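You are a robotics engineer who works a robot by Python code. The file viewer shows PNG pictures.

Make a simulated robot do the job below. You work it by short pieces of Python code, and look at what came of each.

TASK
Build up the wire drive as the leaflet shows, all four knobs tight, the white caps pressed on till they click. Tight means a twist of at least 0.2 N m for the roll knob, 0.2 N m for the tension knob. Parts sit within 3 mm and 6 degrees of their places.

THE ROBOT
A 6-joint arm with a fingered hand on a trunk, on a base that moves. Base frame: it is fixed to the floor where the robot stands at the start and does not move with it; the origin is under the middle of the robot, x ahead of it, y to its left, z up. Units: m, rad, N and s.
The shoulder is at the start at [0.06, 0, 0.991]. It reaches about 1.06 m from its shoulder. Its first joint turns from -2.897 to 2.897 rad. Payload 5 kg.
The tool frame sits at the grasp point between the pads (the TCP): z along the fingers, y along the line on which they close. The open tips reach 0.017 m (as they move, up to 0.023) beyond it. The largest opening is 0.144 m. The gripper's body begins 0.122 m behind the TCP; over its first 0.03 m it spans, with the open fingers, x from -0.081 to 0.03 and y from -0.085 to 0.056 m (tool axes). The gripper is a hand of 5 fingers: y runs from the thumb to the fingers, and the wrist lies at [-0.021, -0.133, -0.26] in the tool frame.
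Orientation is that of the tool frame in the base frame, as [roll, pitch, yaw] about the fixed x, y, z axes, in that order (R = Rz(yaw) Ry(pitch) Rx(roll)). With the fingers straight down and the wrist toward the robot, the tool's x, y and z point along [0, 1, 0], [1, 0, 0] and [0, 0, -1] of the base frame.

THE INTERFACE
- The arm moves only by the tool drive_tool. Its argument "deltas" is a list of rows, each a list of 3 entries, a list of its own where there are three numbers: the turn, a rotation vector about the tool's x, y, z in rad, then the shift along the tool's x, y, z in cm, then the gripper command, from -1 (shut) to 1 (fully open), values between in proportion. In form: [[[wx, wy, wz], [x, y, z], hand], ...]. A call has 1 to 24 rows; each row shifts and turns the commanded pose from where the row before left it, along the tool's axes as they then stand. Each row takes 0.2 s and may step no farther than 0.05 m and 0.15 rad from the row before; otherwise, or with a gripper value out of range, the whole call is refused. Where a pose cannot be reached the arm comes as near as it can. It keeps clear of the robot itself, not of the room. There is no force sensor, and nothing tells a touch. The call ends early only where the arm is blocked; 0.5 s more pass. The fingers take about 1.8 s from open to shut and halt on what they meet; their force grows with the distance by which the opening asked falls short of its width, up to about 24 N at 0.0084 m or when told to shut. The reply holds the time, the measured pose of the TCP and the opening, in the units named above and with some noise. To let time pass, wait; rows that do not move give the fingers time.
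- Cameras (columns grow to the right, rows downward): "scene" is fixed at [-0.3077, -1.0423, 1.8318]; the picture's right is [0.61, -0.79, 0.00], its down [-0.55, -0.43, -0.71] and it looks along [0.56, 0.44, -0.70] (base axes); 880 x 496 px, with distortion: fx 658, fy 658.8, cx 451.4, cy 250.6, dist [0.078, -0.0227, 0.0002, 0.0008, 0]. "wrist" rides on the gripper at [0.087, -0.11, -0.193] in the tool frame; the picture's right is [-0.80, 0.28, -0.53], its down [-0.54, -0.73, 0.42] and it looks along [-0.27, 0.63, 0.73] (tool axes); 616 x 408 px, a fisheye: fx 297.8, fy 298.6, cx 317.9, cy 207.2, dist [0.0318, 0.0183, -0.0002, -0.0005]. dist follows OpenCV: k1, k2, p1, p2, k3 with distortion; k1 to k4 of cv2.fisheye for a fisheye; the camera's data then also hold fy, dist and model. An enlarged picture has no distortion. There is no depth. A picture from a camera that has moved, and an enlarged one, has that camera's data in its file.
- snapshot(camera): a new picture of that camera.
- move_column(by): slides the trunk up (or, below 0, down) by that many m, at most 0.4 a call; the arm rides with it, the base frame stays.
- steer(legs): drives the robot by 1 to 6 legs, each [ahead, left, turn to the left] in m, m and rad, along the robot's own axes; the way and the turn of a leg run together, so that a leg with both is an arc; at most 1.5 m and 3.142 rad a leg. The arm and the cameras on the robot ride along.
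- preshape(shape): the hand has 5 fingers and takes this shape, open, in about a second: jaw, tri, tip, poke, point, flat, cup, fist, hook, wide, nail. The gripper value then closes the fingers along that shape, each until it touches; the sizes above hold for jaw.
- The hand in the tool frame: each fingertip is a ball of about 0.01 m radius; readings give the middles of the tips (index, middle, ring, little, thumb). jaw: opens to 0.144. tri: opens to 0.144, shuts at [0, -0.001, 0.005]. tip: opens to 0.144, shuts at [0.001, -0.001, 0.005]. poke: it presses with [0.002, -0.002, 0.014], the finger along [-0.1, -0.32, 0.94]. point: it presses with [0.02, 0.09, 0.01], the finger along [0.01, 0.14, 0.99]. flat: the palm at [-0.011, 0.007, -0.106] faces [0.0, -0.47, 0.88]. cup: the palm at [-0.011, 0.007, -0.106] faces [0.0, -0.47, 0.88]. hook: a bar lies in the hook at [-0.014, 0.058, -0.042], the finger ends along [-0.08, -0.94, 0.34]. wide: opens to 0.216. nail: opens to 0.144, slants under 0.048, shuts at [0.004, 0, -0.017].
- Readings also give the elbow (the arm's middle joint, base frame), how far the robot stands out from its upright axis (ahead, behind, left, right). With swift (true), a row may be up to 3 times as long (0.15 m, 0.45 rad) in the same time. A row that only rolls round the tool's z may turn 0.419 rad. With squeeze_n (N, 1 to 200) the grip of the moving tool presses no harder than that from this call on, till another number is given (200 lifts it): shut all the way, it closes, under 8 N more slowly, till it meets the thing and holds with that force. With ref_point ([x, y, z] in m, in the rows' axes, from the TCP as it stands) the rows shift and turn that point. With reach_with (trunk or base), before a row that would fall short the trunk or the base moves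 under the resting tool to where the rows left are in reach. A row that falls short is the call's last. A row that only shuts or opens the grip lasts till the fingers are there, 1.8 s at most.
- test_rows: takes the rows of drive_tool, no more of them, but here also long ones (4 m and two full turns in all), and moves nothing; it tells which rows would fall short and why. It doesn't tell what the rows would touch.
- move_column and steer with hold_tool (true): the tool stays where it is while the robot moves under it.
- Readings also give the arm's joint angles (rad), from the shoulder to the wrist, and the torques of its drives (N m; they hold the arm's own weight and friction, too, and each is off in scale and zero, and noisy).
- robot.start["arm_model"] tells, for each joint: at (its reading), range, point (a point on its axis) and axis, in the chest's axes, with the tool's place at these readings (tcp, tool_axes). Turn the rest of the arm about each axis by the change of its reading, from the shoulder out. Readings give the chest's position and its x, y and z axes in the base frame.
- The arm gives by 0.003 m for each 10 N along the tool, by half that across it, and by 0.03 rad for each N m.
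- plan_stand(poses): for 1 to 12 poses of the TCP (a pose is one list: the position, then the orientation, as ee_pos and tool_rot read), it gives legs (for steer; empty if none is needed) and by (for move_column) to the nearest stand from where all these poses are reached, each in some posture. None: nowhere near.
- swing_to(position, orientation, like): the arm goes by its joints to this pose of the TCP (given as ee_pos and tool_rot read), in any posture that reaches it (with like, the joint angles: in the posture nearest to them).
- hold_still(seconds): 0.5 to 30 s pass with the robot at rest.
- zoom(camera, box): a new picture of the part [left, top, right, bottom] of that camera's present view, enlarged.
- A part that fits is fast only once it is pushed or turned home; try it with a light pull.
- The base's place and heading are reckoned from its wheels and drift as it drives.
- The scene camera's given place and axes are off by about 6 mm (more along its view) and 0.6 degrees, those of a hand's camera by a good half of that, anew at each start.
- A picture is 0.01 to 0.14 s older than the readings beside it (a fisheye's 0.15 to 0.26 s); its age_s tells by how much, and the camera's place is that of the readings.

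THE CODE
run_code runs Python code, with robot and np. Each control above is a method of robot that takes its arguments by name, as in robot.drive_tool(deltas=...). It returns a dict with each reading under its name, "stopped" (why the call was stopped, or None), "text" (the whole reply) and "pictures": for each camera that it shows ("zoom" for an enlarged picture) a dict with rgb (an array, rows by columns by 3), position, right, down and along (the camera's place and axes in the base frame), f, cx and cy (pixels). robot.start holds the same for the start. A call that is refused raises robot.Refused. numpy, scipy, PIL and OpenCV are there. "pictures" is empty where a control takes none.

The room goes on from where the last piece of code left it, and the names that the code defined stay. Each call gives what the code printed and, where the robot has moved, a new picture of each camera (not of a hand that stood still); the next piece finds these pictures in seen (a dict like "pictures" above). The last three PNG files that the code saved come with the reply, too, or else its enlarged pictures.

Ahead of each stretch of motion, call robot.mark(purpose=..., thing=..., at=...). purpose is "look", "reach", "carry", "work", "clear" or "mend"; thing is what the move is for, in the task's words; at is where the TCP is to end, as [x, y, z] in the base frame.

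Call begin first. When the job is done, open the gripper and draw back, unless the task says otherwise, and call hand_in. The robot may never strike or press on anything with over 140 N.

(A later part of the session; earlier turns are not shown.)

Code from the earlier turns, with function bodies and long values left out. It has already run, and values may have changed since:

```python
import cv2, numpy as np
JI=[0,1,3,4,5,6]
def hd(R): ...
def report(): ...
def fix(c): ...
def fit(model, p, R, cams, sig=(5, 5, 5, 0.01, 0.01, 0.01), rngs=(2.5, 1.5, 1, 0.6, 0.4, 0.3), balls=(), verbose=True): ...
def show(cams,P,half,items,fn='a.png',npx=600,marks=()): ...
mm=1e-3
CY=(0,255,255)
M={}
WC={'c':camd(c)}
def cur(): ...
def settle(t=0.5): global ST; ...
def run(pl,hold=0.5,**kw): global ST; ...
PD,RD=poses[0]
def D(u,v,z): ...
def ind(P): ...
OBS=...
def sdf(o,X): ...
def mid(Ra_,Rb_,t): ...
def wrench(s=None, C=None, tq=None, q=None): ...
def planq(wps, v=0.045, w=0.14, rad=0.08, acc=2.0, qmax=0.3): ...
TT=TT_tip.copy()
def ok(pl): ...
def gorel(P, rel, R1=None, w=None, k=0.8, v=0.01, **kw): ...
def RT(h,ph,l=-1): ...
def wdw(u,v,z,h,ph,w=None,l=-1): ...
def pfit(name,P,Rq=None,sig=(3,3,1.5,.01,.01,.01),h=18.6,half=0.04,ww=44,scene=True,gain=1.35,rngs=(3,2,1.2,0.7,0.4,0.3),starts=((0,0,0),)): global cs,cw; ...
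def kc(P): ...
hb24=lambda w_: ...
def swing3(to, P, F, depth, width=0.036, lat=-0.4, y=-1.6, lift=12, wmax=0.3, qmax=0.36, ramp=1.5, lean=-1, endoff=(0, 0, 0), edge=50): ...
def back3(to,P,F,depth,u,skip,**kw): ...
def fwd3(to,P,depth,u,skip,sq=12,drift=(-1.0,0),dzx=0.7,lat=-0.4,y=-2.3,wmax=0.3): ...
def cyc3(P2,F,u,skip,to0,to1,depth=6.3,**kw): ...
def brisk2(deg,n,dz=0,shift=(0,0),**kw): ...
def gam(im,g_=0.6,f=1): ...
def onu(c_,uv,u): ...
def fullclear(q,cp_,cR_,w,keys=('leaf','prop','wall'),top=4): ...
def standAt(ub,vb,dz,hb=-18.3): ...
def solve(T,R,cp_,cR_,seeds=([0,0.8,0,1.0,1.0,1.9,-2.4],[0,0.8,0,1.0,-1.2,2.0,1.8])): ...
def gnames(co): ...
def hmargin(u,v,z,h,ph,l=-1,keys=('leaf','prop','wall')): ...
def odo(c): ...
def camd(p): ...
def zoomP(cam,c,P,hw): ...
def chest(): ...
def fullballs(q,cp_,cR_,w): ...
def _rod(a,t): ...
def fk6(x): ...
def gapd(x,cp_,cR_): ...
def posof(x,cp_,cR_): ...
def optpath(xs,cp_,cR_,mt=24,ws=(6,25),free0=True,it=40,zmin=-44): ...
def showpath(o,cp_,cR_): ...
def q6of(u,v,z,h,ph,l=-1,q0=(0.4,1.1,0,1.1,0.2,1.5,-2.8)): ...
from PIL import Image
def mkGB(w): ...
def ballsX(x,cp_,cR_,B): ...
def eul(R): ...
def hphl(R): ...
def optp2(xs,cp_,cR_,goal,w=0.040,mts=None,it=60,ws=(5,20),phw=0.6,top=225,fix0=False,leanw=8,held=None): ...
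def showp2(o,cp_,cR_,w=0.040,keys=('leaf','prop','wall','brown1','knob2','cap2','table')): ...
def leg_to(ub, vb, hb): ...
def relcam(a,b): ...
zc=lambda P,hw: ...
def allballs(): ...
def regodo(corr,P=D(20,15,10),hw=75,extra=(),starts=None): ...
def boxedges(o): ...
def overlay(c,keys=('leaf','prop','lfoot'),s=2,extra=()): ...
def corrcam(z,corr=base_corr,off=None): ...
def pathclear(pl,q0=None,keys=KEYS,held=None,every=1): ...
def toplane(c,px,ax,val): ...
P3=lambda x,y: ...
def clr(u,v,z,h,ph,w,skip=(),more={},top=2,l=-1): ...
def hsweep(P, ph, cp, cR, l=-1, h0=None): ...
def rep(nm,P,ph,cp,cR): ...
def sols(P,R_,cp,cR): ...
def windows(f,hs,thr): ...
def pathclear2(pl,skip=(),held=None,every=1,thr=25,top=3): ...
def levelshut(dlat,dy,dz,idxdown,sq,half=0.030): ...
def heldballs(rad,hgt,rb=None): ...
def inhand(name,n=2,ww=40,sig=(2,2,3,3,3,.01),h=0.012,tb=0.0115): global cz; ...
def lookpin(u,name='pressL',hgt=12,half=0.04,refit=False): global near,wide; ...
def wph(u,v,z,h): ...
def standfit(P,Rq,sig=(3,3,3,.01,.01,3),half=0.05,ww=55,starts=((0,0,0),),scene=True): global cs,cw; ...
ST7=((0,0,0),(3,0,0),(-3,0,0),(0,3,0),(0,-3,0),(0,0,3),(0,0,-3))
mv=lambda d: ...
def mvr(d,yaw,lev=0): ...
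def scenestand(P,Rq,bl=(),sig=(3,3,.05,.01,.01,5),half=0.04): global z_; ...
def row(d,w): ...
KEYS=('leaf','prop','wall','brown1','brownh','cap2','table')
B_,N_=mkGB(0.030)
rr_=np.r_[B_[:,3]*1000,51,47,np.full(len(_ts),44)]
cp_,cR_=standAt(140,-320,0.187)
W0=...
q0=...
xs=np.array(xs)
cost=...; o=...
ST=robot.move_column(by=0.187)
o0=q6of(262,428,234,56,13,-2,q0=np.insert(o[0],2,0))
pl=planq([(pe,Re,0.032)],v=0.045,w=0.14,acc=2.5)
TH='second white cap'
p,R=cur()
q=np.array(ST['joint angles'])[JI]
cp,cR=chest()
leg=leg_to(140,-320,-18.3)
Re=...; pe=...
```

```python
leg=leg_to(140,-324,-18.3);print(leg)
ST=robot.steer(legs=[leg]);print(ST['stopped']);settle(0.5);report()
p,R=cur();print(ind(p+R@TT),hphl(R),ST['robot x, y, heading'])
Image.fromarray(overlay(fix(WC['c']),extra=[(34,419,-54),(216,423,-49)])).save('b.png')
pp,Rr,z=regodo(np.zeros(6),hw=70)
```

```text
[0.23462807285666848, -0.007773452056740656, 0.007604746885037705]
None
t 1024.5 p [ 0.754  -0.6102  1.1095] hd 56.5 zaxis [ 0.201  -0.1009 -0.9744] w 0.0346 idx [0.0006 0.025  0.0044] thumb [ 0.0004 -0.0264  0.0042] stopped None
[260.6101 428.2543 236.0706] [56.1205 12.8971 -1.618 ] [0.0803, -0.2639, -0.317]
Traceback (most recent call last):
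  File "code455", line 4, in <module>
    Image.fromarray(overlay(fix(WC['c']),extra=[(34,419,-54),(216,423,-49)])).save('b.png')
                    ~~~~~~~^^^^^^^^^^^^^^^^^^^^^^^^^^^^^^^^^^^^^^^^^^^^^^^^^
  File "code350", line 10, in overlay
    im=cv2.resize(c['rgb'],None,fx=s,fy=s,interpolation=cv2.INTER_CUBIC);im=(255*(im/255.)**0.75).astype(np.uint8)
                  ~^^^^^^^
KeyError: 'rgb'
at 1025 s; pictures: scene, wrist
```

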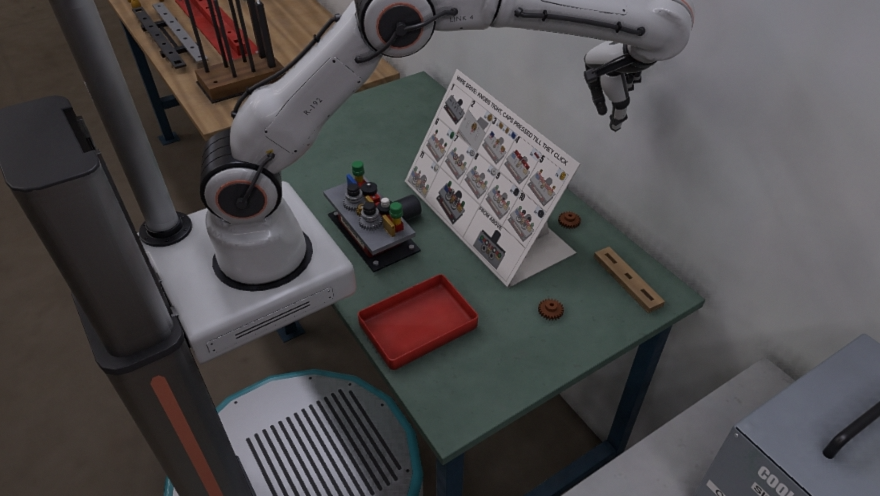

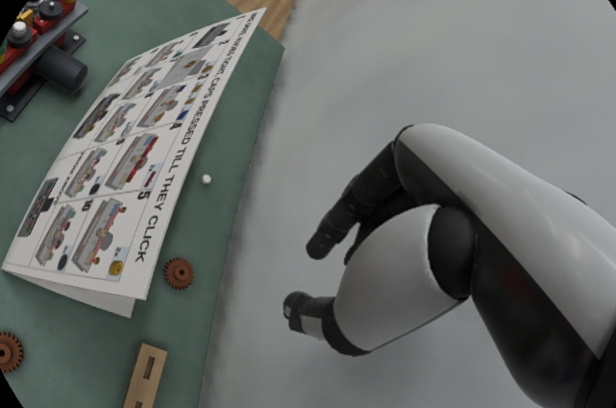

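```python
cf=fix(odo(robot.snapshot(camera='wrist')['pictures']['wrist']))
Image.fromarray(overlay(cf,extra=[(34,419,-54),(216,423,-49),(36.8,38.2,47.9)])).save('b.png')
cz=fix(zoomP('wrist',fix(WC['c']),D(34,419,-60),40))
Pq,Rq=fit(M['cap'],D(34,419,-54.2),RD,[cz],sig=(6,6,.01,.01,.01,.01),rngs=(8,6,4,2.5,1.5,1),verbose=True);print(ind(Pq))
show([cz],D(34,419,-60),0.05,[(M['cap'],Pq,RD,CY)],npx=700)
```

```text
fit [ 0.8129 -0.3964  0.8149] d mm [-2.78 -4.19 -0.  ] deg [ 0. -0. -0.] inl [0.67]
[ 38.8561 417.6692 -54.1923]
at 1025 s; pictures: b.png, a.png
```

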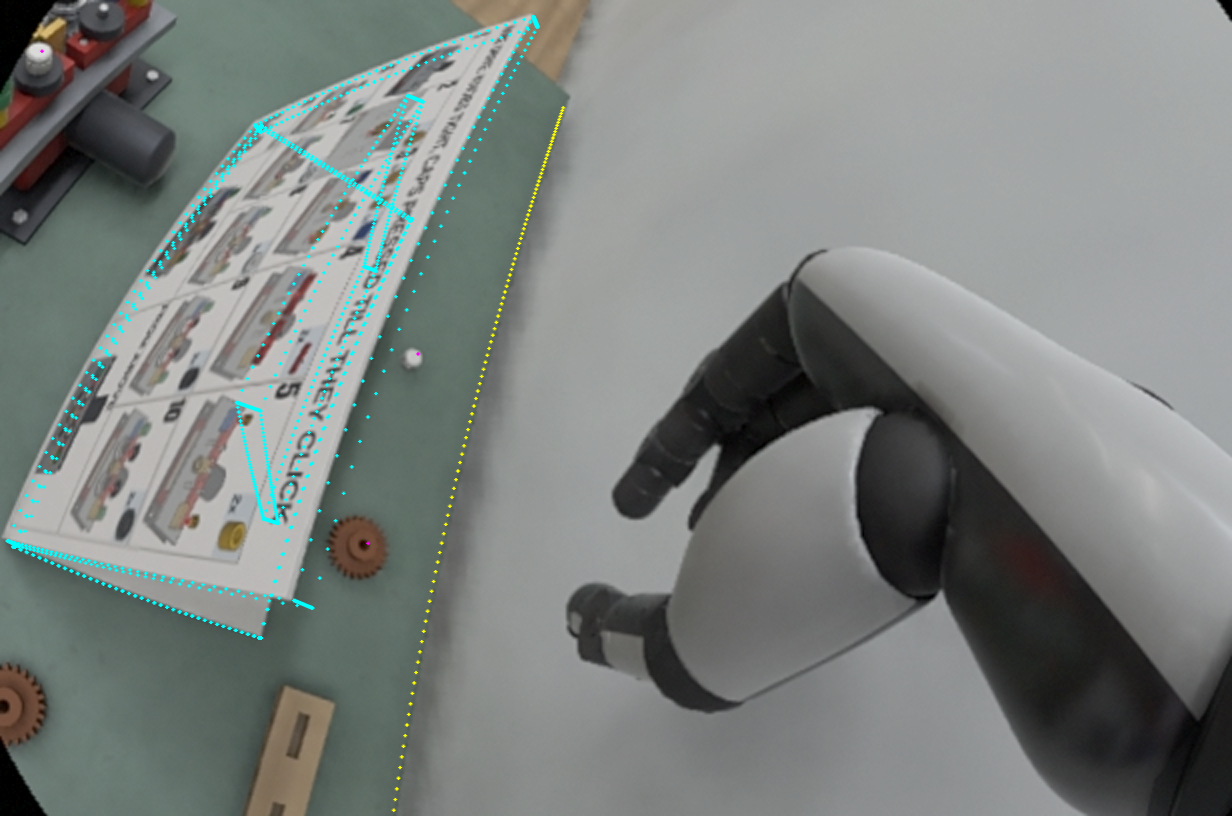

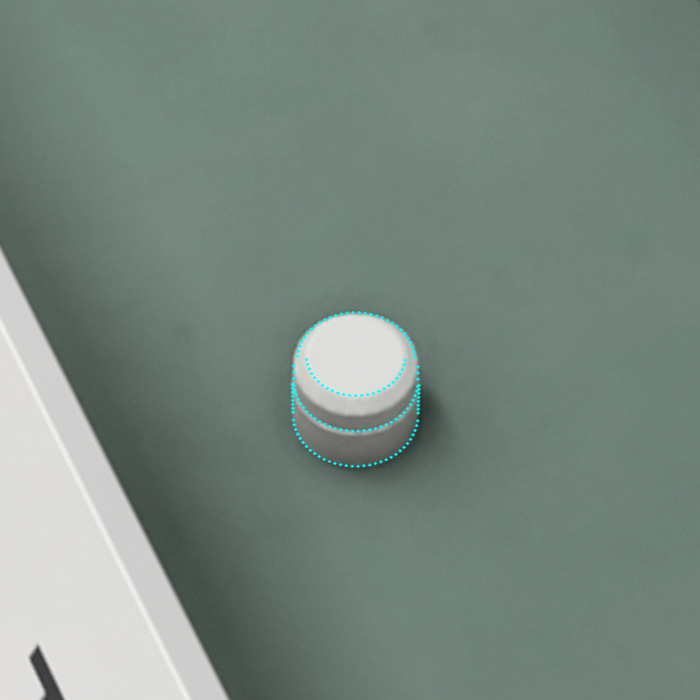

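```python
cp_,cR_=chest()
W1=[(264,433,190,67,13.5,-1),(266,438,110,77,14,3),(257,443,35,84,15,6),(236,447,-7,88.5,16.5,8),(208,453,-31,91,18,7),(160,454,-41,90.5,18,4),(105,446,-42,90.5,17,0)]
pl=planq([wdw(*w_[:5],0.032,w_[5]) for w_ in W1],v=0.03,w=0.1,rad=0.03,acc=2.5)
t=robot.test_rows(deltas=pl['rows'][:24])['text'];print(t.split('\n')[0],len(pl['rows']))
pathclear(pl,keys=KEYS)
```

```text
every row is in reach 16
0 [261. 429. 231.] [57. 13. -2.] [ 0.38  0.7   1.11  0.28  1.54 -2.43] dq0.03  wal:30lit
1 [262. 430. 217.] [61. 13. -1.] [ 0.38  0.74  1.08  0.26  1.57 -2.49] dq0.07  wal:30lit
2 [264. 433. 191.] [66. 13. -1.] [ 0.38  0.81  1.02  0.23  1.63 -2.6 ] dq0.11  wal:29lit
3 [265. 435. 162.] [71. 14.  0.] [ 0.38  0.87  1.    0.2   1.64 -2.67] dq0.07  wal:29lit
4 [265. 437. 133.] [74. 14.  2.] [ 0.37  0.91  0.98  0.18  1.63 -2.73] dq0.05  wal:29lit
5 [265. 438. 104.] [78. 14.  3.] [ 0.36  0.96  0.97  0.17  1.61 -2.78] dq0.05  wal:29p4
6 [262. 440.  75.] [80. 15.  4.] [ 0.35  1.    0.97  0.17  1.57 -2.81] dq0.04  wal:28p4
7 [258. 442.  46.] [83. 15.  6.] [ 0.33  1.03  0.96  0.17  1.54 -2.85] dq0.04  wal:27p4
8 [249. 445.  19.] [86. 16.  7.] [ 0.31  1.06  0.98  0.19  1.48 -2.88] dq0.05  lef:36sta wal:27p4
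9 [234. 447.  -6.] [89. 17.  8.] [ 0.29  1.09  0.99  0.21  1.43 -2.91] dq0.06  lef:26sta wal:28p4 br1:38ina brh:29ina
10 [213. 452. -25.] [90. 18.  7.] [ 0.27  1.12  0.99  0.25  1.41 -2.95] dq0.04  lef:28cam wal:26p4 br1:21idx brh:20idx tae:29ina
11 [186. 453. -36.] [91. 18.  6.] [ 0.24  1.14  0.98  0.28  1.4  -2.95] dq0.03  lef:18cam wal:24p4 br1:20thu brh:21thu tae:20ina
12 [157. 453. -40.] [90. 18.  4.] [ 0.21  1.15  0.99  0.31  1.39 -2.94] dq0.03  lef:15cam wal:23p4 br1:23thu brh:31thu tae:16ina
13 [128. 449. -42.] [90. 17.  2.] [ 0.18  1.16  0.99  0.33  1.41 -2.93] dq0.03  lef:19cam wal:22wri tae:16ina
14 [111. 447. -42.] [90. 17.  0.] [ 0.16  1.16  0.99  0.35  1.42 -2.93] dq0.02  lef:20cam wal:21wri ca2:36idx tae:16ina
15 [105. 446. -42.] [90. 17.  0.] [ 0.16  1.16  0.99  0.35  1.42 -2.93] dq0.01  lef:21cam wal:20wri ca2:31idx tae:16ina
at 1025 s; pictures: scene, wrist
```

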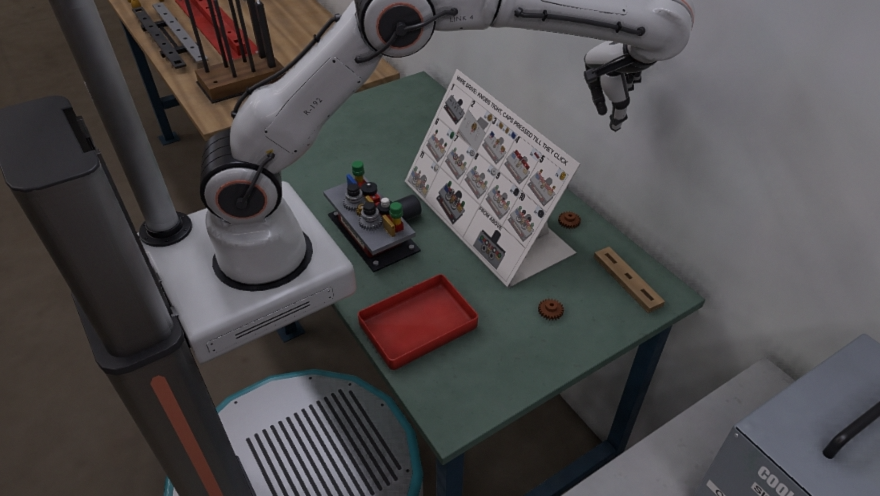

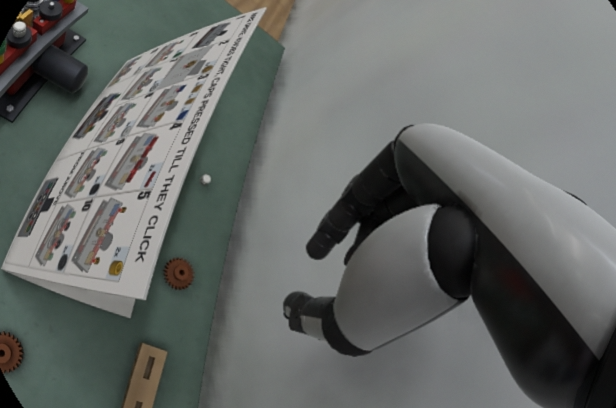

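```python
W1=[(264,433,190,67,13.5,-1),(266,438,110,77,14,3),(257,443,35,84,15,6),(236,447,-7,88.5,16.5,8),(208,454,-33,91,18,7),(160,455,-42.5,90.5,18,4),(105,446,-42.5,90.5,17,0)]
pl=planq([wdw(*w_[:5],0.032,w_[5]) for w_ in W1],v=0.027,w=0.1,rad=0.03,acc=2.5)
t=robot.test_rows(deltas=pl['rows'][:24])['text'];print(t.split('\n')[0],len(pl['rows']))
if 'every row' in t:
    run(pl);p,R=cur();print(ind(p+R@TT),hphl(R),ST['joint angles']);wrench()
    Pq,Rq=pfit('cap',D(37,418,-54.2),RD,sig=(5,5,1,.01,.01,.01),h=15.1,scene=False,rngs=(5,3,2,1.2,0.7,0.4),starts=ST7);print(ind(Pq))
    cf=fix(odo(robot.snapshot(camera='wrist')['pictures']['wrist']))
    Image.fromarray(overlay(cf,extra=[(34,419,-54),(216,423,-49)])).save('b.png')
```

```text
every row is in reach 18
t 1029.3 p [ 0.8135 -0.4653  0.8314] hd 90.1 zaxis [ 0.2915  0.0008 -0.9566] w 0.0346 idx [0.0006 0.025  0.0044] thumb [ 0.0004 -0.0264  0.0042] stopped None
 err mm [-4.9  1.8  0.2] rot [ 0.0001  0.0009 -0.0063] ee-cam [ 1.1 -3.  -0.2] tq [0.29, -40.21, -0.46, -12.67, 1.8, 1.71, 0.02]
[104.8497 440.8307 -42.3076] [90.136  16.95   -0.0081] [0.155, 1.147, 0.0, 1.023, 0.365, 1.405, -2.927]
F uvz [-0.4 -0.2 -0.5] twist -0.01 +- 0.05 res [ 0.4 -1.1  1.7  0.6 -0.2 -0.3]
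[118, 118, 118, 118, 119, 118, 104] [ 0.8116 -0.3957  0.8152] rel [  2.43  70.64 -11.34] axis [ 0.001 -0.003  1.   ]
tip heights [27.0, 27.4] in hand [ 6.34 69.64 14.95] [-0.2929 -0.0027 -0.9561]
[ 38.608  416.261  -53.8507]
at 1029 s; pictures: scene, wrist, a.png, b.png
```

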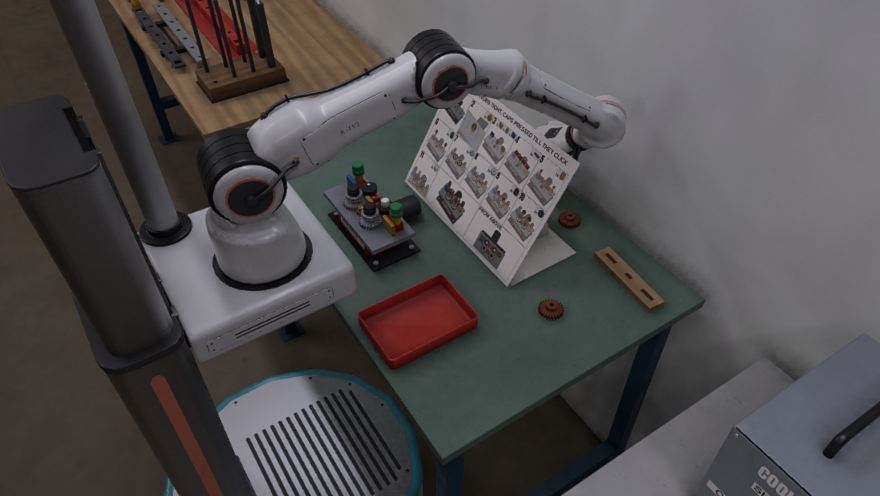

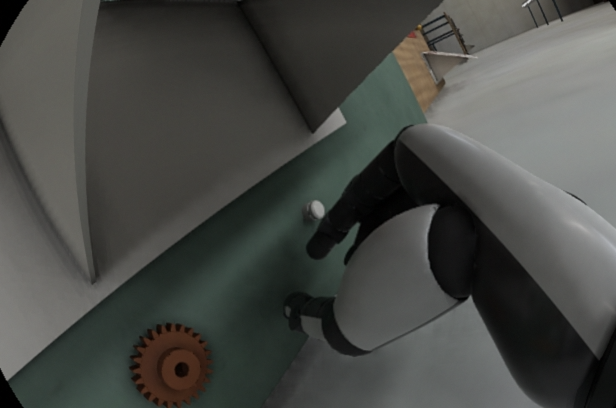

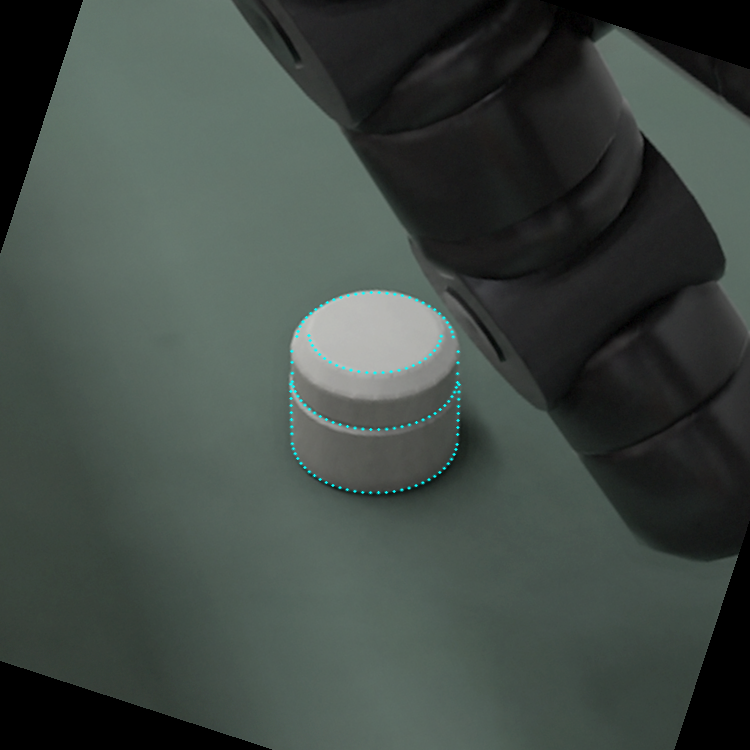

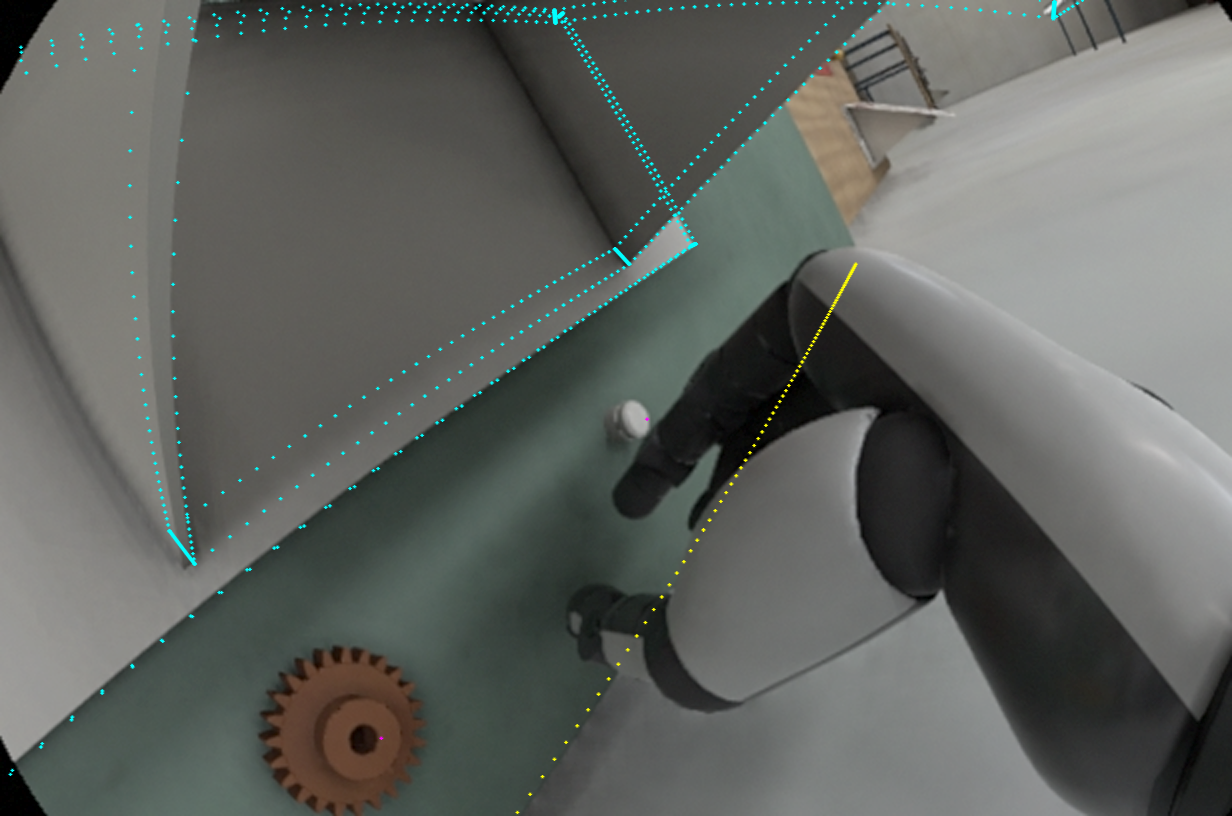

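```python
OBS0={k:OBS[k] for k in ('leaf','prop','wall','brown1','brownh','cap2','lfoot')}
sh=np.array([4,-2.5,0])
for k in ('leaf','prop','wall','lfoot'): OBS[k]=(OBS0[k][0],OBS0[k][1]+sh)+tuple(OBS0[k][2:])
for k in ('brown1','brownh'): OBS[k]=('c',220,420.5)+tuple(OBS0[k][3:])
OBS['cap2']=('c',38.6,416.3,9,-69,-53.9)
R1=RT(96.5,14.5,-1);e=RD.T@R1[:,1];print(e)
Tg=np.array([38.6,416.3])+1.5*e[:2];print(Tg)
pl=planq([wdw(78,436,-36.5,93,16.5,0.033,-1),wdw(52,426,-37,95.5,15.5,0.033,-1),wdw(Tg[0],Tg[1],-40,96.5,14.5,0.033,-1),wdw(Tg[0],Tg[1],-45,96.5,14.5,0.033,-1)],v=0.012,w=0.06,rad=0.012,acc=1.5)
t=robot.test_rows(deltas=pl['rows'][:24])['text'];print(t.split('\n')[0],len(pl['rows']))
pathclear(pl,keys=KEYS)
```

```text
[-0.9062 -0.4226  0.0139]
[ 37.2407 415.666 ]
every row is in reach 8
0 [101. 440. -42.] [91. 17. -0.] [ 0.15  1.14  1.03  0.36  1.41 -2.93] dq0.01  lef:18cam prp:38cam wal:23wri ca2:23ina tae:16ina
1 [ 90. 438. -39.] [92. 17. -1.] [ 0.14  1.14  1.02  0.35  1.43 -2.94] dq0.02  lef:20cam prp:36cam wal:20wri ca2:15idx tae:19ina
2 [ 79. 436. -37.] [93. 17. -1.] [ 0.13  1.14  1.02  0.35  1.45 -2.95] dq0.02  lef:21cam prp:35cam wal:18wri ca2:9ina tae:21ina
3 [ 68. 432. -37.] [94. 16. -1.] [ 0.11  1.14  1.02  0.34  1.45 -2.94] dq0.02  lef:21cam prp:33cam wal:18wri ca2:6ina tae:22ina
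4 [ 57. 428. -37.] [95. 16. -1.] [ 0.09  1.14  1.03  0.33  1.45 -2.94] dq0.02  lef:20cam prp:33cam wal:18wri ca2:6ina tae:21ina
5 [ 47. 422. -38.] [96. 15. -1.] [ 0.08  1.13  1.04  0.33  1.45 -2.94] dq0.02  lef:19cam prp:31cam wal:19wri ca2:8idx tae:20ina
6 [ 38. 416. -41.] [97. 14. -1.] [ 0.06  1.13  1.06  0.33  1.45 -2.93] dq0.01  lef:18cam prp:28cam wal:21wri ca2:11thu tae:17ina
7 [ 37. 416. -45.] [97. 14. -1.] [ 0.06  1.13  1.06  0.33  1.44 -2.93] dq0.01  lef:19cam prp:27cam wal:22wri ca2:8thu tae:13ina
at 1029 s; pictures: scene, wrist
```

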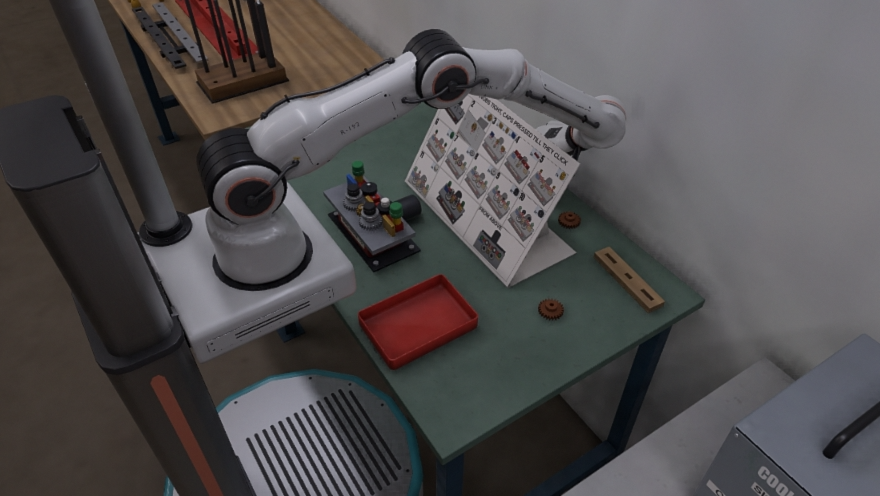

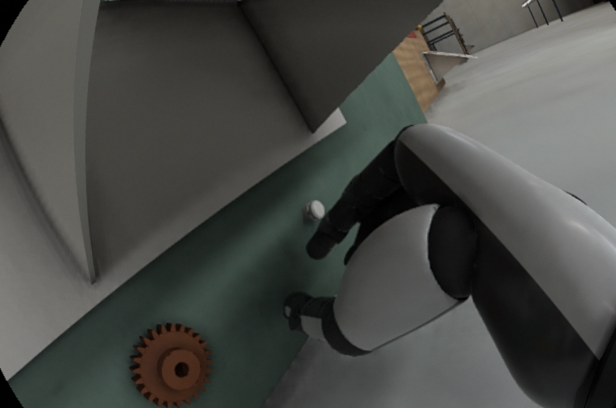

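```python
run(pl);p,R=cur();print(ind(p+R@TT),hphl(R),ST['joint angles']);wrench()
Pq,Rq=pfit('cap',Pq,RD,sig=(5,5,1.5,.01,.01,.01),h=15.1,scene=False,rngs=(4,3,2,1.2,0.7,0.4),starts=ST7);print(ind(Pq))
```

```text
t 1031.9 p [ 0.8117 -0.3948  0.828 ] hd 97.3 zaxis [ 0.2475  0.0467 -0.9678] w 0.0353 idx [0.0006 0.025  0.0044] thumb [ 0.0002 -0.0279  0.0037] stopped None
 err mm [ 0.8 -1.4 -0.9] rot [-0.0013 -0.0012  0.0091] ee-cam [-0.9 -2.4  1.7] tq [-0.03, -39.38, -0.39, -12.91, 1.65, 1.88, 0.05]
[ 38.2877 416.9197 -45.922 ] [97.0426 14.5585 -0.9154] [0.059, 1.143, 0.0, 1.038, 0.326, 1.452, -2.934]
F uvz [-0.2  0.1 -0.5] twist -0.02 +- 0.05 res [-0.6 -0.5 -0.5 -0.5 -0.2  0.4]
[107, 107, 107, 107, 107, 103, 104] [ 0.8125 -0.398   0.8153] rel [ 0.13 -2.35 -7.91] axis [ 0.001 -0.003  1.   ]
tip heights [23.7, 23.9] in hand [ 2.81 -3.47 12.38] [-0.2524  0.0125 -0.9675]
[ 40.4798 417.8283 -53.8222]
at 1032 s; pictures: scene, wrist, a.png
```

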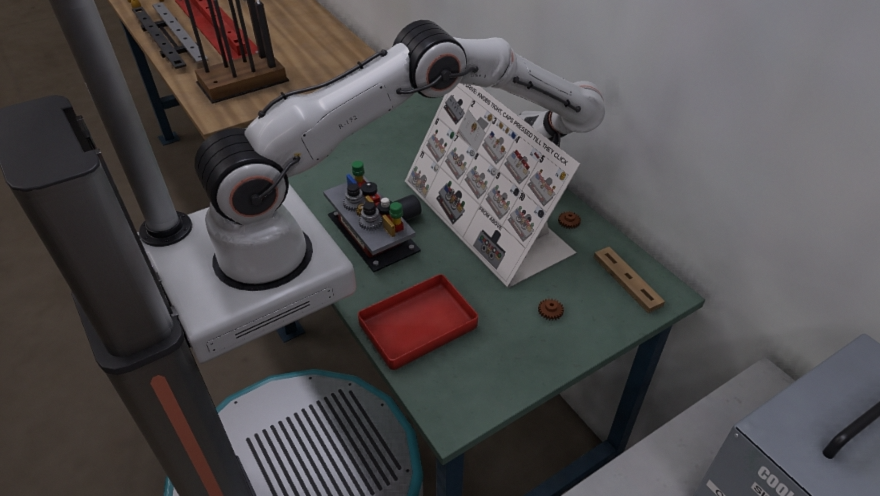

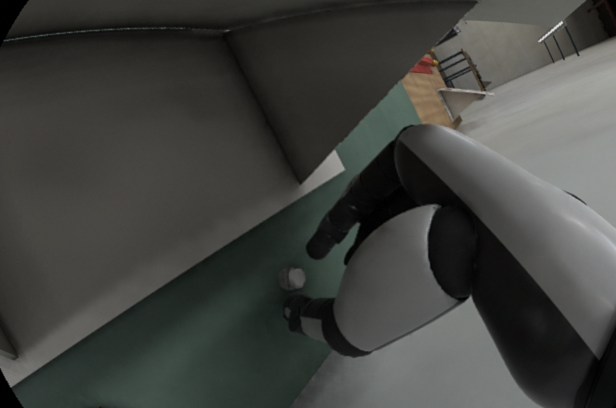

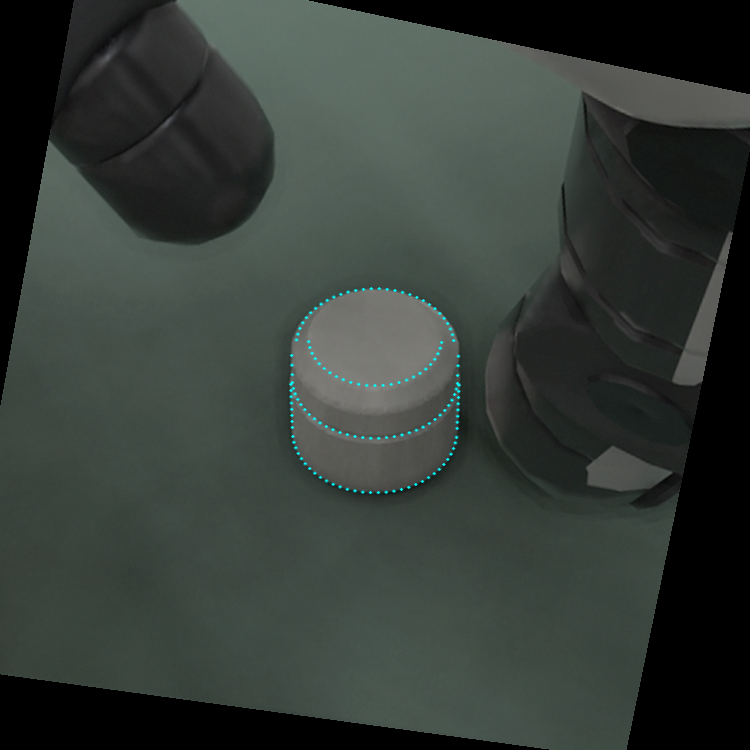

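```python
gorel(Pq,(0.0,-2.5,3.9),w=0.028,k=0.7,v=0.005)
p,R=cur();print(ind(p+R@TT),hphl(R));wrench()
Pq,Rq=pfit('cap',Pq,RD,sig=(3,3,1.5,.01,.01,.01),h=15.1,scene=False,rngs=(3,2,1.2,0.7,0.4),starts=ST7);print(ind(Pq))
```

```text
t 1033.6 p [ 0.8144 -0.3941  0.8179] hd 97.2 zaxis [ 0.2474  0.0454 -0.9678] w 0.029 idx [-0.0005  0.0248  0.0057] thumb [-0.0005 -0.0258  0.0042] stopped None
 err mm [2.9 0.6 1.7] rot [-0.0008  0.0002 -0.0021] ee-cam [-1.1 -3.   0.1] tq [0.38, -38.31, -0.87, -11.92, 1.34, 1.56, 0.03]
[ 36.7692 419.3236 -56.0386] [96.9326 14.5442 -0.8702]
F uvz [-0.7 -0.   1.7] twist -0.03 +- 0.05 res [-0.1 -0.8  0.5 -0.  -0.2  0. ]
[112, 112, 113, 112, 113, 112, 55] [ 0.8131 -0.3972  0.816 ] rel [ 2.25 -2.07  2.95] axis [ 0.001 -0.003  1.   ]
tip heights [11.9, 12.7] in hand [ 2.13 -3.02  1.35] [-0.2522  0.0117 -0.9676]
[ 39.5922 418.1726 -53.0856]
at 1034 s; pictures: scene, wrist, a.png
```

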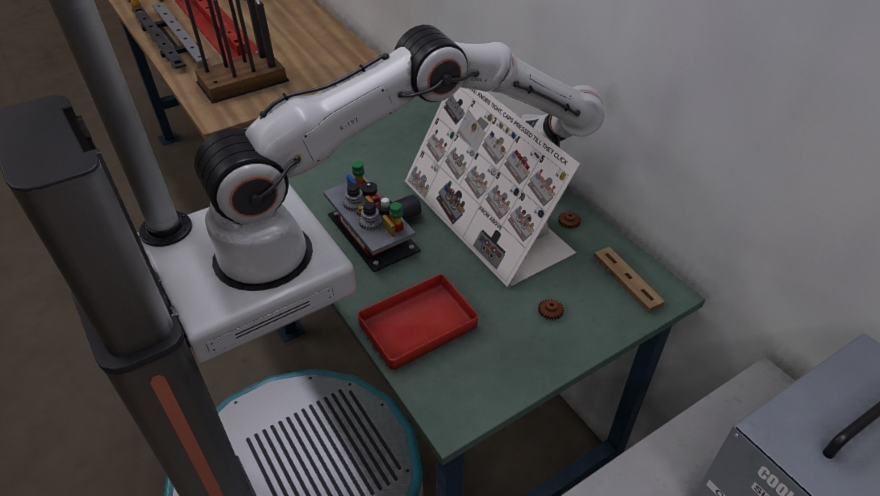

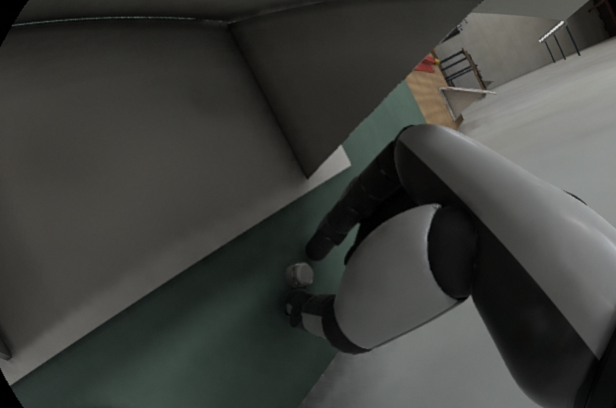

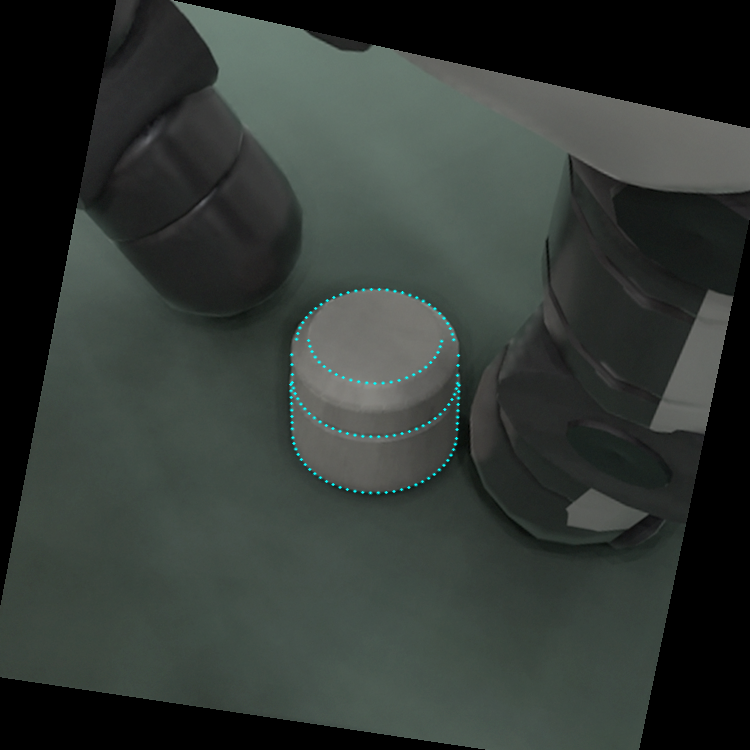

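```python
p,R=cur();e=np.r_[R[:2,1],0];e/=np.linalg.norm(e);la=np.array([-e[1],e[0],0]);R0=R
run(dict(rows=[row(la*2.0+e*0.3+[0,0,0.3],0.024)],P=[p+(la*2.0+e*0.3)*mm],R=[R],w=0.024))
p,R=cur();print(ind(p+R@TT),hphl(R));wrench()
Pq,Rq=pfit('cap',Pq,RD,sig=(3,3,1.5,.01,.01,.01),h=15.1,scene=False,rngs=(3,2,1.2,0.7,0.4),starts=ST7);print(ind(Pq))
```

```text
t 1034.7 p [ 0.8113 -0.3959  0.819 ] hd 97.1 zaxis [ 0.2469  0.0458 -0.968 ] w 0.0226 idx [0.0008 0.0215 0.0066] thumb [ 0.0005 -0.0223  0.0038] stopped None
 err mm [-1.1 -1.9  1.1] rot [ 0.0006  0.0006 -0.0006] ee-cam [ 0.7 -2.1 -0.3] tq [0.15, -38.62, -0.29, -12.05, 1.42, 1.66, 0.01]
[ 39.5189 416.9486 -54.9263] [96.8869 14.5164 -0.9103]
F uvz [-0.4 -0.   1.2] twist -0.06 +- 0.05 res [-0.2 -0.9  0.4 -0.1 -0.2  0.1]
[91, 90, 91, 90, 91, 90, 86] [ 0.8124 -0.3981  0.8163] rel [-0.3  -1.36  2.13] axis [ 0.001 -0.003  1.   ]
tip heights [11.5, 13.7] in hand [-0.13 -2.32  2.79] [-0.2517  0.0124 -0.9677]
[ 40.6126 417.7926 -52.793 ]
at 1035 s; pictures: scene, wrist, a.png
```

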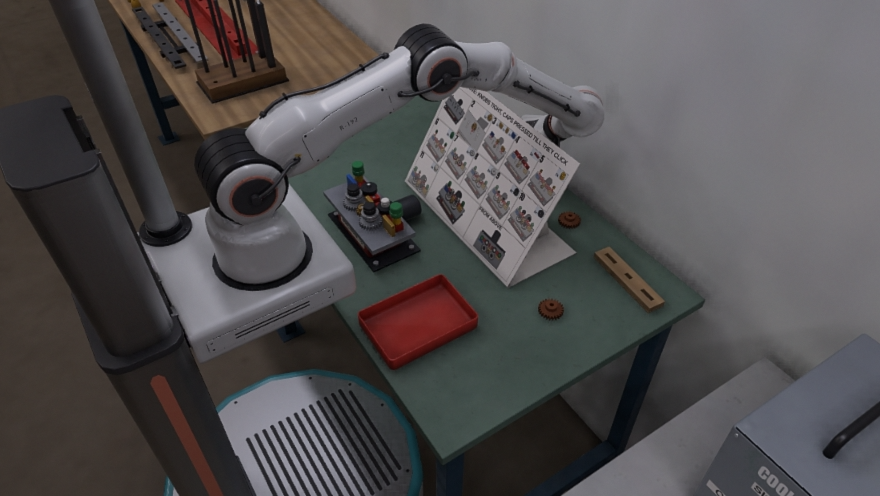

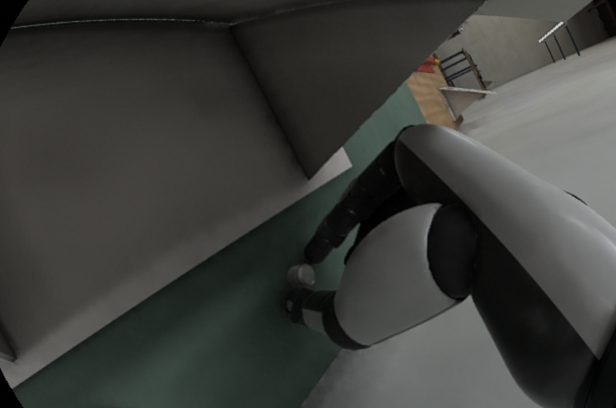

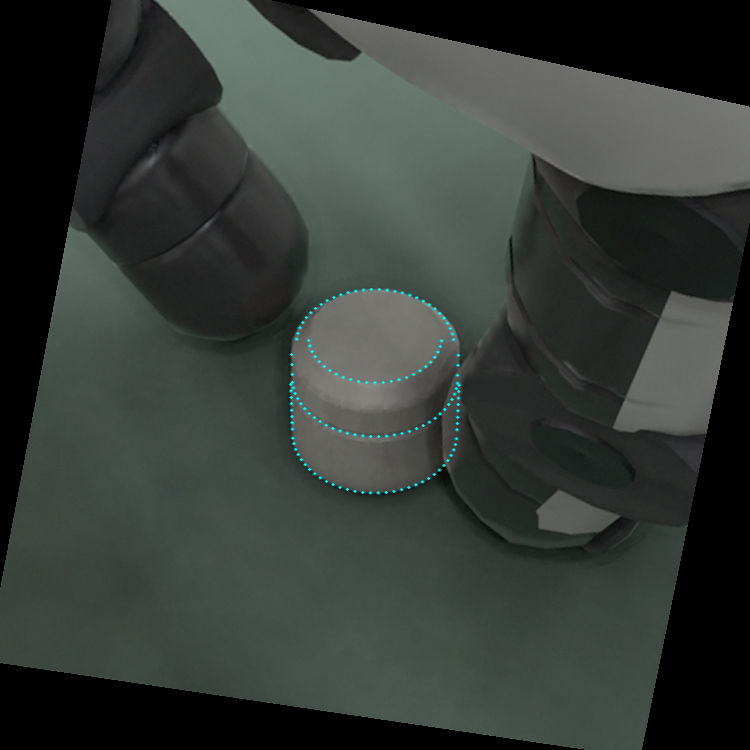

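```python
levelshut(0,0.8,-0.9,-1.3,10,half=0.022)
settle(0.5);report();p,R=cur();print(ind(p+R@TT),hphl(R));wrench()
Pq,Rq=pfit('cap',Pq,RD,sig=(3,3,1.0,3,3,.01),h=15.1,scene=False,rngs=(2,1.2,0.7,0.4),starts=ST7);print(ind(Pq))
```

```text
t 1036.4 p [ 0.8125 -0.3966  0.8199] hd 97.0 zaxis [ 0.2474  0.0695 -0.9664] w 0.0126 idx [0.0009 0.0152 0.0053] thumb [-0.0009 -0.0177  0.0038] stopped None
 err mm [ 1.3 -1.4  1.8] rot [-0.0043 -0.004  -0.002 ] ee-cam [-0.2 -0.8 -1.4] tq [-0.84, -36.17, -0.66, -11.3, 1.51, 1.95, 0.07]
t 1036.9 p [ 0.8125 -0.3966  0.8198] hd 97.0 zaxis [ 0.2475  0.07   -0.9664] w 0.0127 idx [0.0009 0.0152 0.0053] thumb [-0.0009 -0.0177  0.0038] stopped None
[ 39.6906 418.2568 -54.0848] [96.417  14.7121 -2.4017]
F uvz [0.8 0.7 3.6] twist 0.01 +- 0.05 res [ 0.4 -0.3  0.9  0.5 -0.  -0.3]
[68, 67, 37, 68, 68, 67, 50] [ 0.8138 -0.3982  0.8163] rel [-0.56 -0.9   1.35] axis [-0.01   0.002  1.   ]
tip heights [13.9, 14.4] in hand [-0.19 -1.84  3.61] [-0.2443  0.0437 -0.9687]
[ 40.2583 419.1442 -52.7347]
at 1037 s; pictures: scene, wrist, a.png
```

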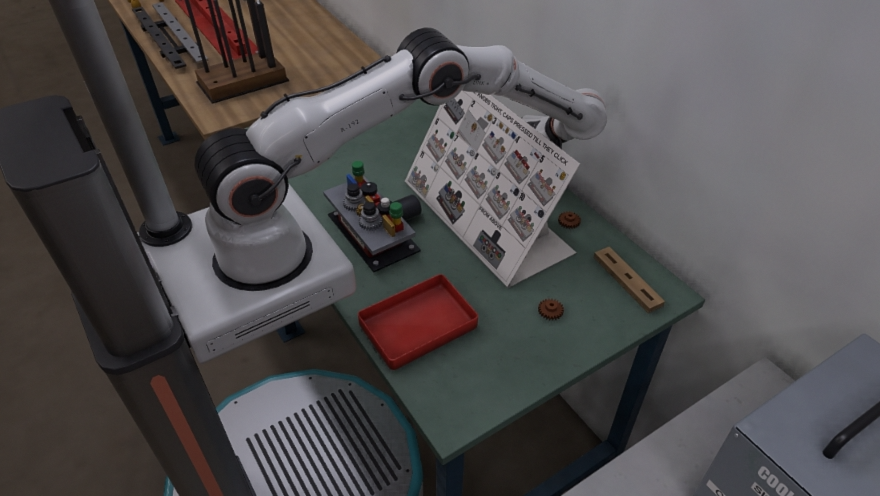

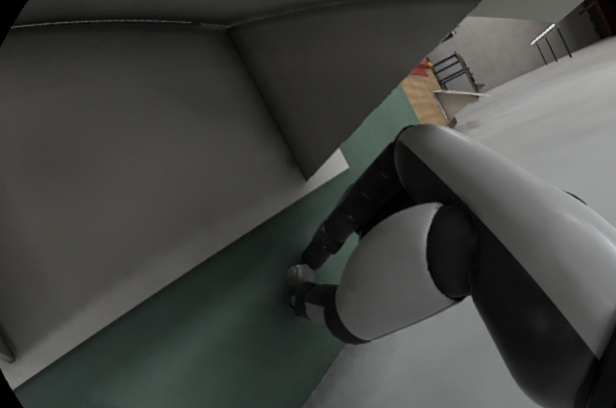

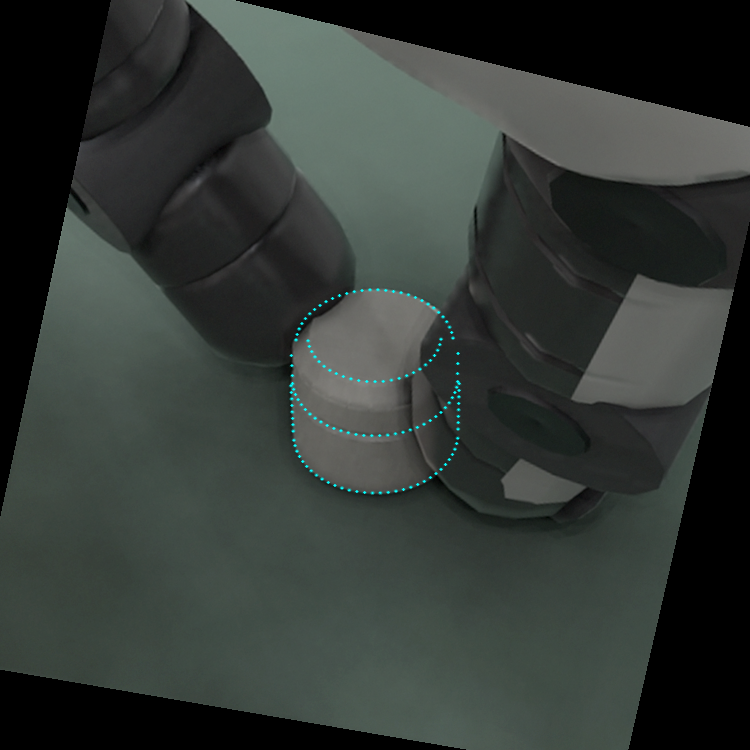

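```python
p,R=cur();e=np.r_[R[:2,1],0];e/=np.linalg.norm(e);la=np.array([-e[1],e[0],0]);R0=R
run(dict(rows=[row([0,0,0],0.023),row(e*0.8+[0,0,-3.0],0.023)],P=[p+(e*0.8+[0,0,-3])*mm],R=[R],w=0.023))
p,R=cur();print(ind(p+R@TT),hphl(R));wrench()
Pq,Rq=pfit('cap',Pq,RD,sig=(3,3,2,.01,.01,.01),h=15.1,scene=False,rngs=(3,2,1.2,0.7,0.4),starts=ST7);print(ind(Pq))
```

```text
t 1039.1 p [ 0.811  -0.3945  0.8183] hd 97.0 zaxis [ 0.2465  0.0714 -0.9665] w 0.0252 idx [0.0011 0.0218 0.006 ] thumb [-0.0017 -0.0229  0.0041] stopped None
 err mm [-1.4  1.4  1.5] rot [0.0015 0.001  0.0001] ee-cam [-0.  -2.4 -1.1] tq [0.55, -34.67, -0.42, -10.09, 0.83, 1.04, 0.02]
[ 38.1107 416.1823 -55.6177] [96.3999 14.6652 -2.4945]
F uvz [-0.7 -0.3  6.9] twist -0.01 +- 0.05 res [ 0.5 -0.4  1.1  0.5 -0.  -0.3]
[96, 96, 97, 96, 97, 96, 96] [ 0.8118 -0.397   0.8165] rel [ 0.11 -1.78  3.01] axis [ 0.001 -0.003  1.   ]
tip heights [11.7, 12.5] in hand [ 0.02 -2.65  1.79] [-0.2543  0.0391 -0.9663]
[ 39.7595 416.836  -52.5997]
at 1039 s; pictures: scene, wrist, a.png
```

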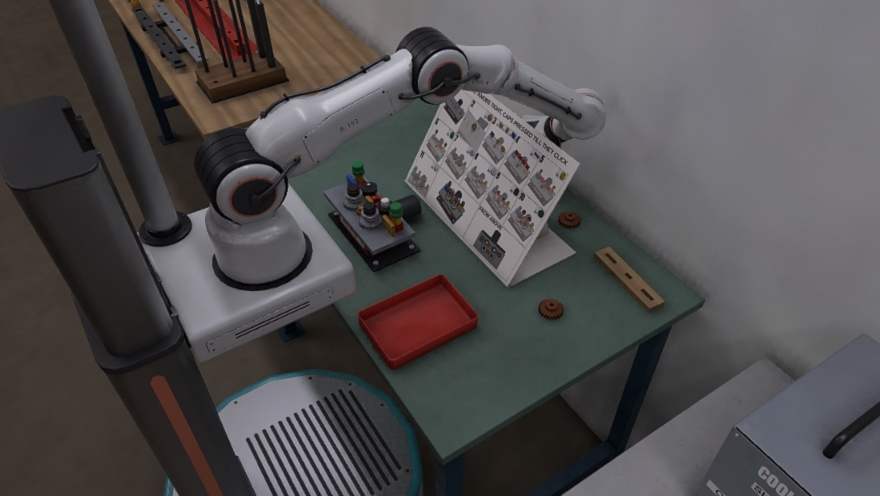

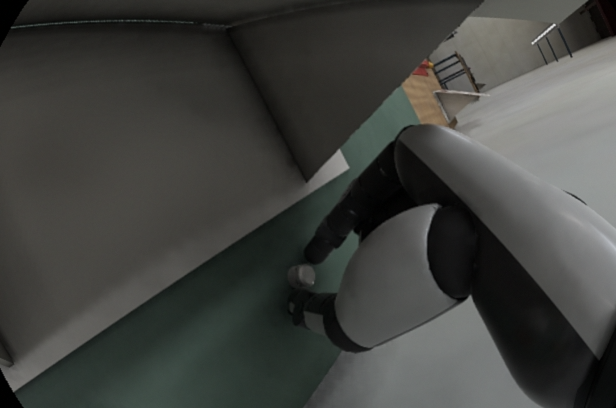

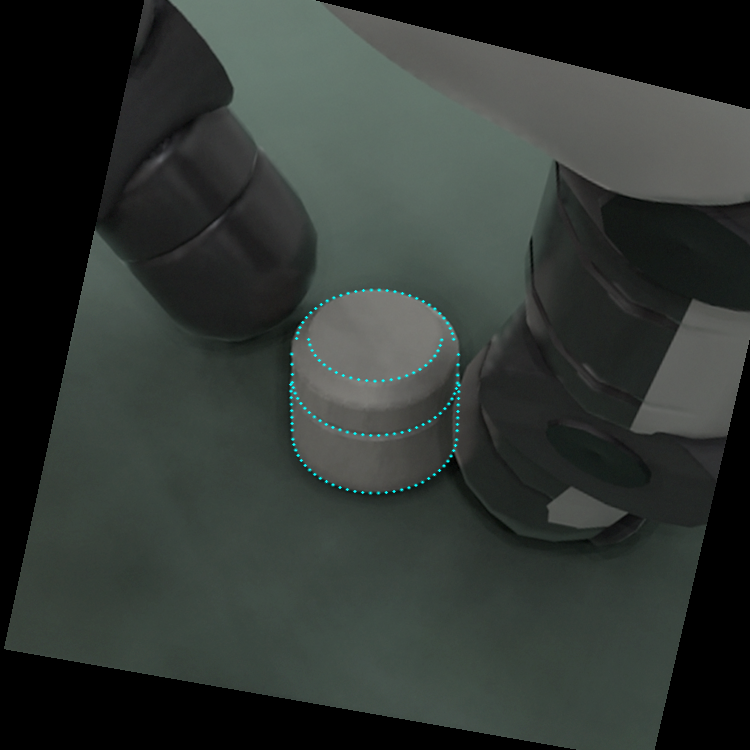

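```python
p,R=cur();R0=R
run(dict(rows=[[[0,0,0],[0,0,0],-1],[[0,0,0],[0,0,0],-1]],P=[p],R=[R],w=0),squeeze_n=10)
p,R=cur();print(ind(p+R@TT),hphl(R));wrench()
Pq,Rq=pfit('cap',Pq,RD,sig=(3,3,1.0,3,3,.01),h=15.1,scene=False,rngs=(2,1.2,0.7,0.4),starts=ST7);print(ind(Pq))
```

```text
t 1041.3 p [ 0.8121 -0.3956  0.8183] hd 96.9 zaxis [ 0.2489  0.0667 -0.9662] w 0.0124 idx [0.0018 0.0138 0.0048] thumb [-0.0023 -0.0182  0.0037] stopped None
 err mm [ 1.  -1.1 -0. ] rot [-0.0044 -0.0024 -0.0017] ee-cam [ 0.3 -2.8 -0.2] tq [-2.01, -33.26, -0.6, -9.22, 1.38, 1.68, 0.12]
[ 38.8699 417.5028 -55.6124] [96.3712 14.772  -2.2177]
F uvz [2.9 0.7 8.3] twist 0.07 +- 0.05 res [ 0.2 -0.3  0.5  0.2 -0.1 -0.1]
[73, 72, 72, 20, 72, 33, 65] [ 0.8123 -0.3994  0.8161] rel [ 0.76 -3.    2.65] axis [-0.006 -0.003  1.   ]
tip heights [12.7, 13.6] in hand [ 0.74 -3.9   1.94] [-0.2494  0.0355 -0.9678]
[ 41.9048 418.0822 -52.9553]
at 1041 s; pictures: scene, wrist, a.png
```

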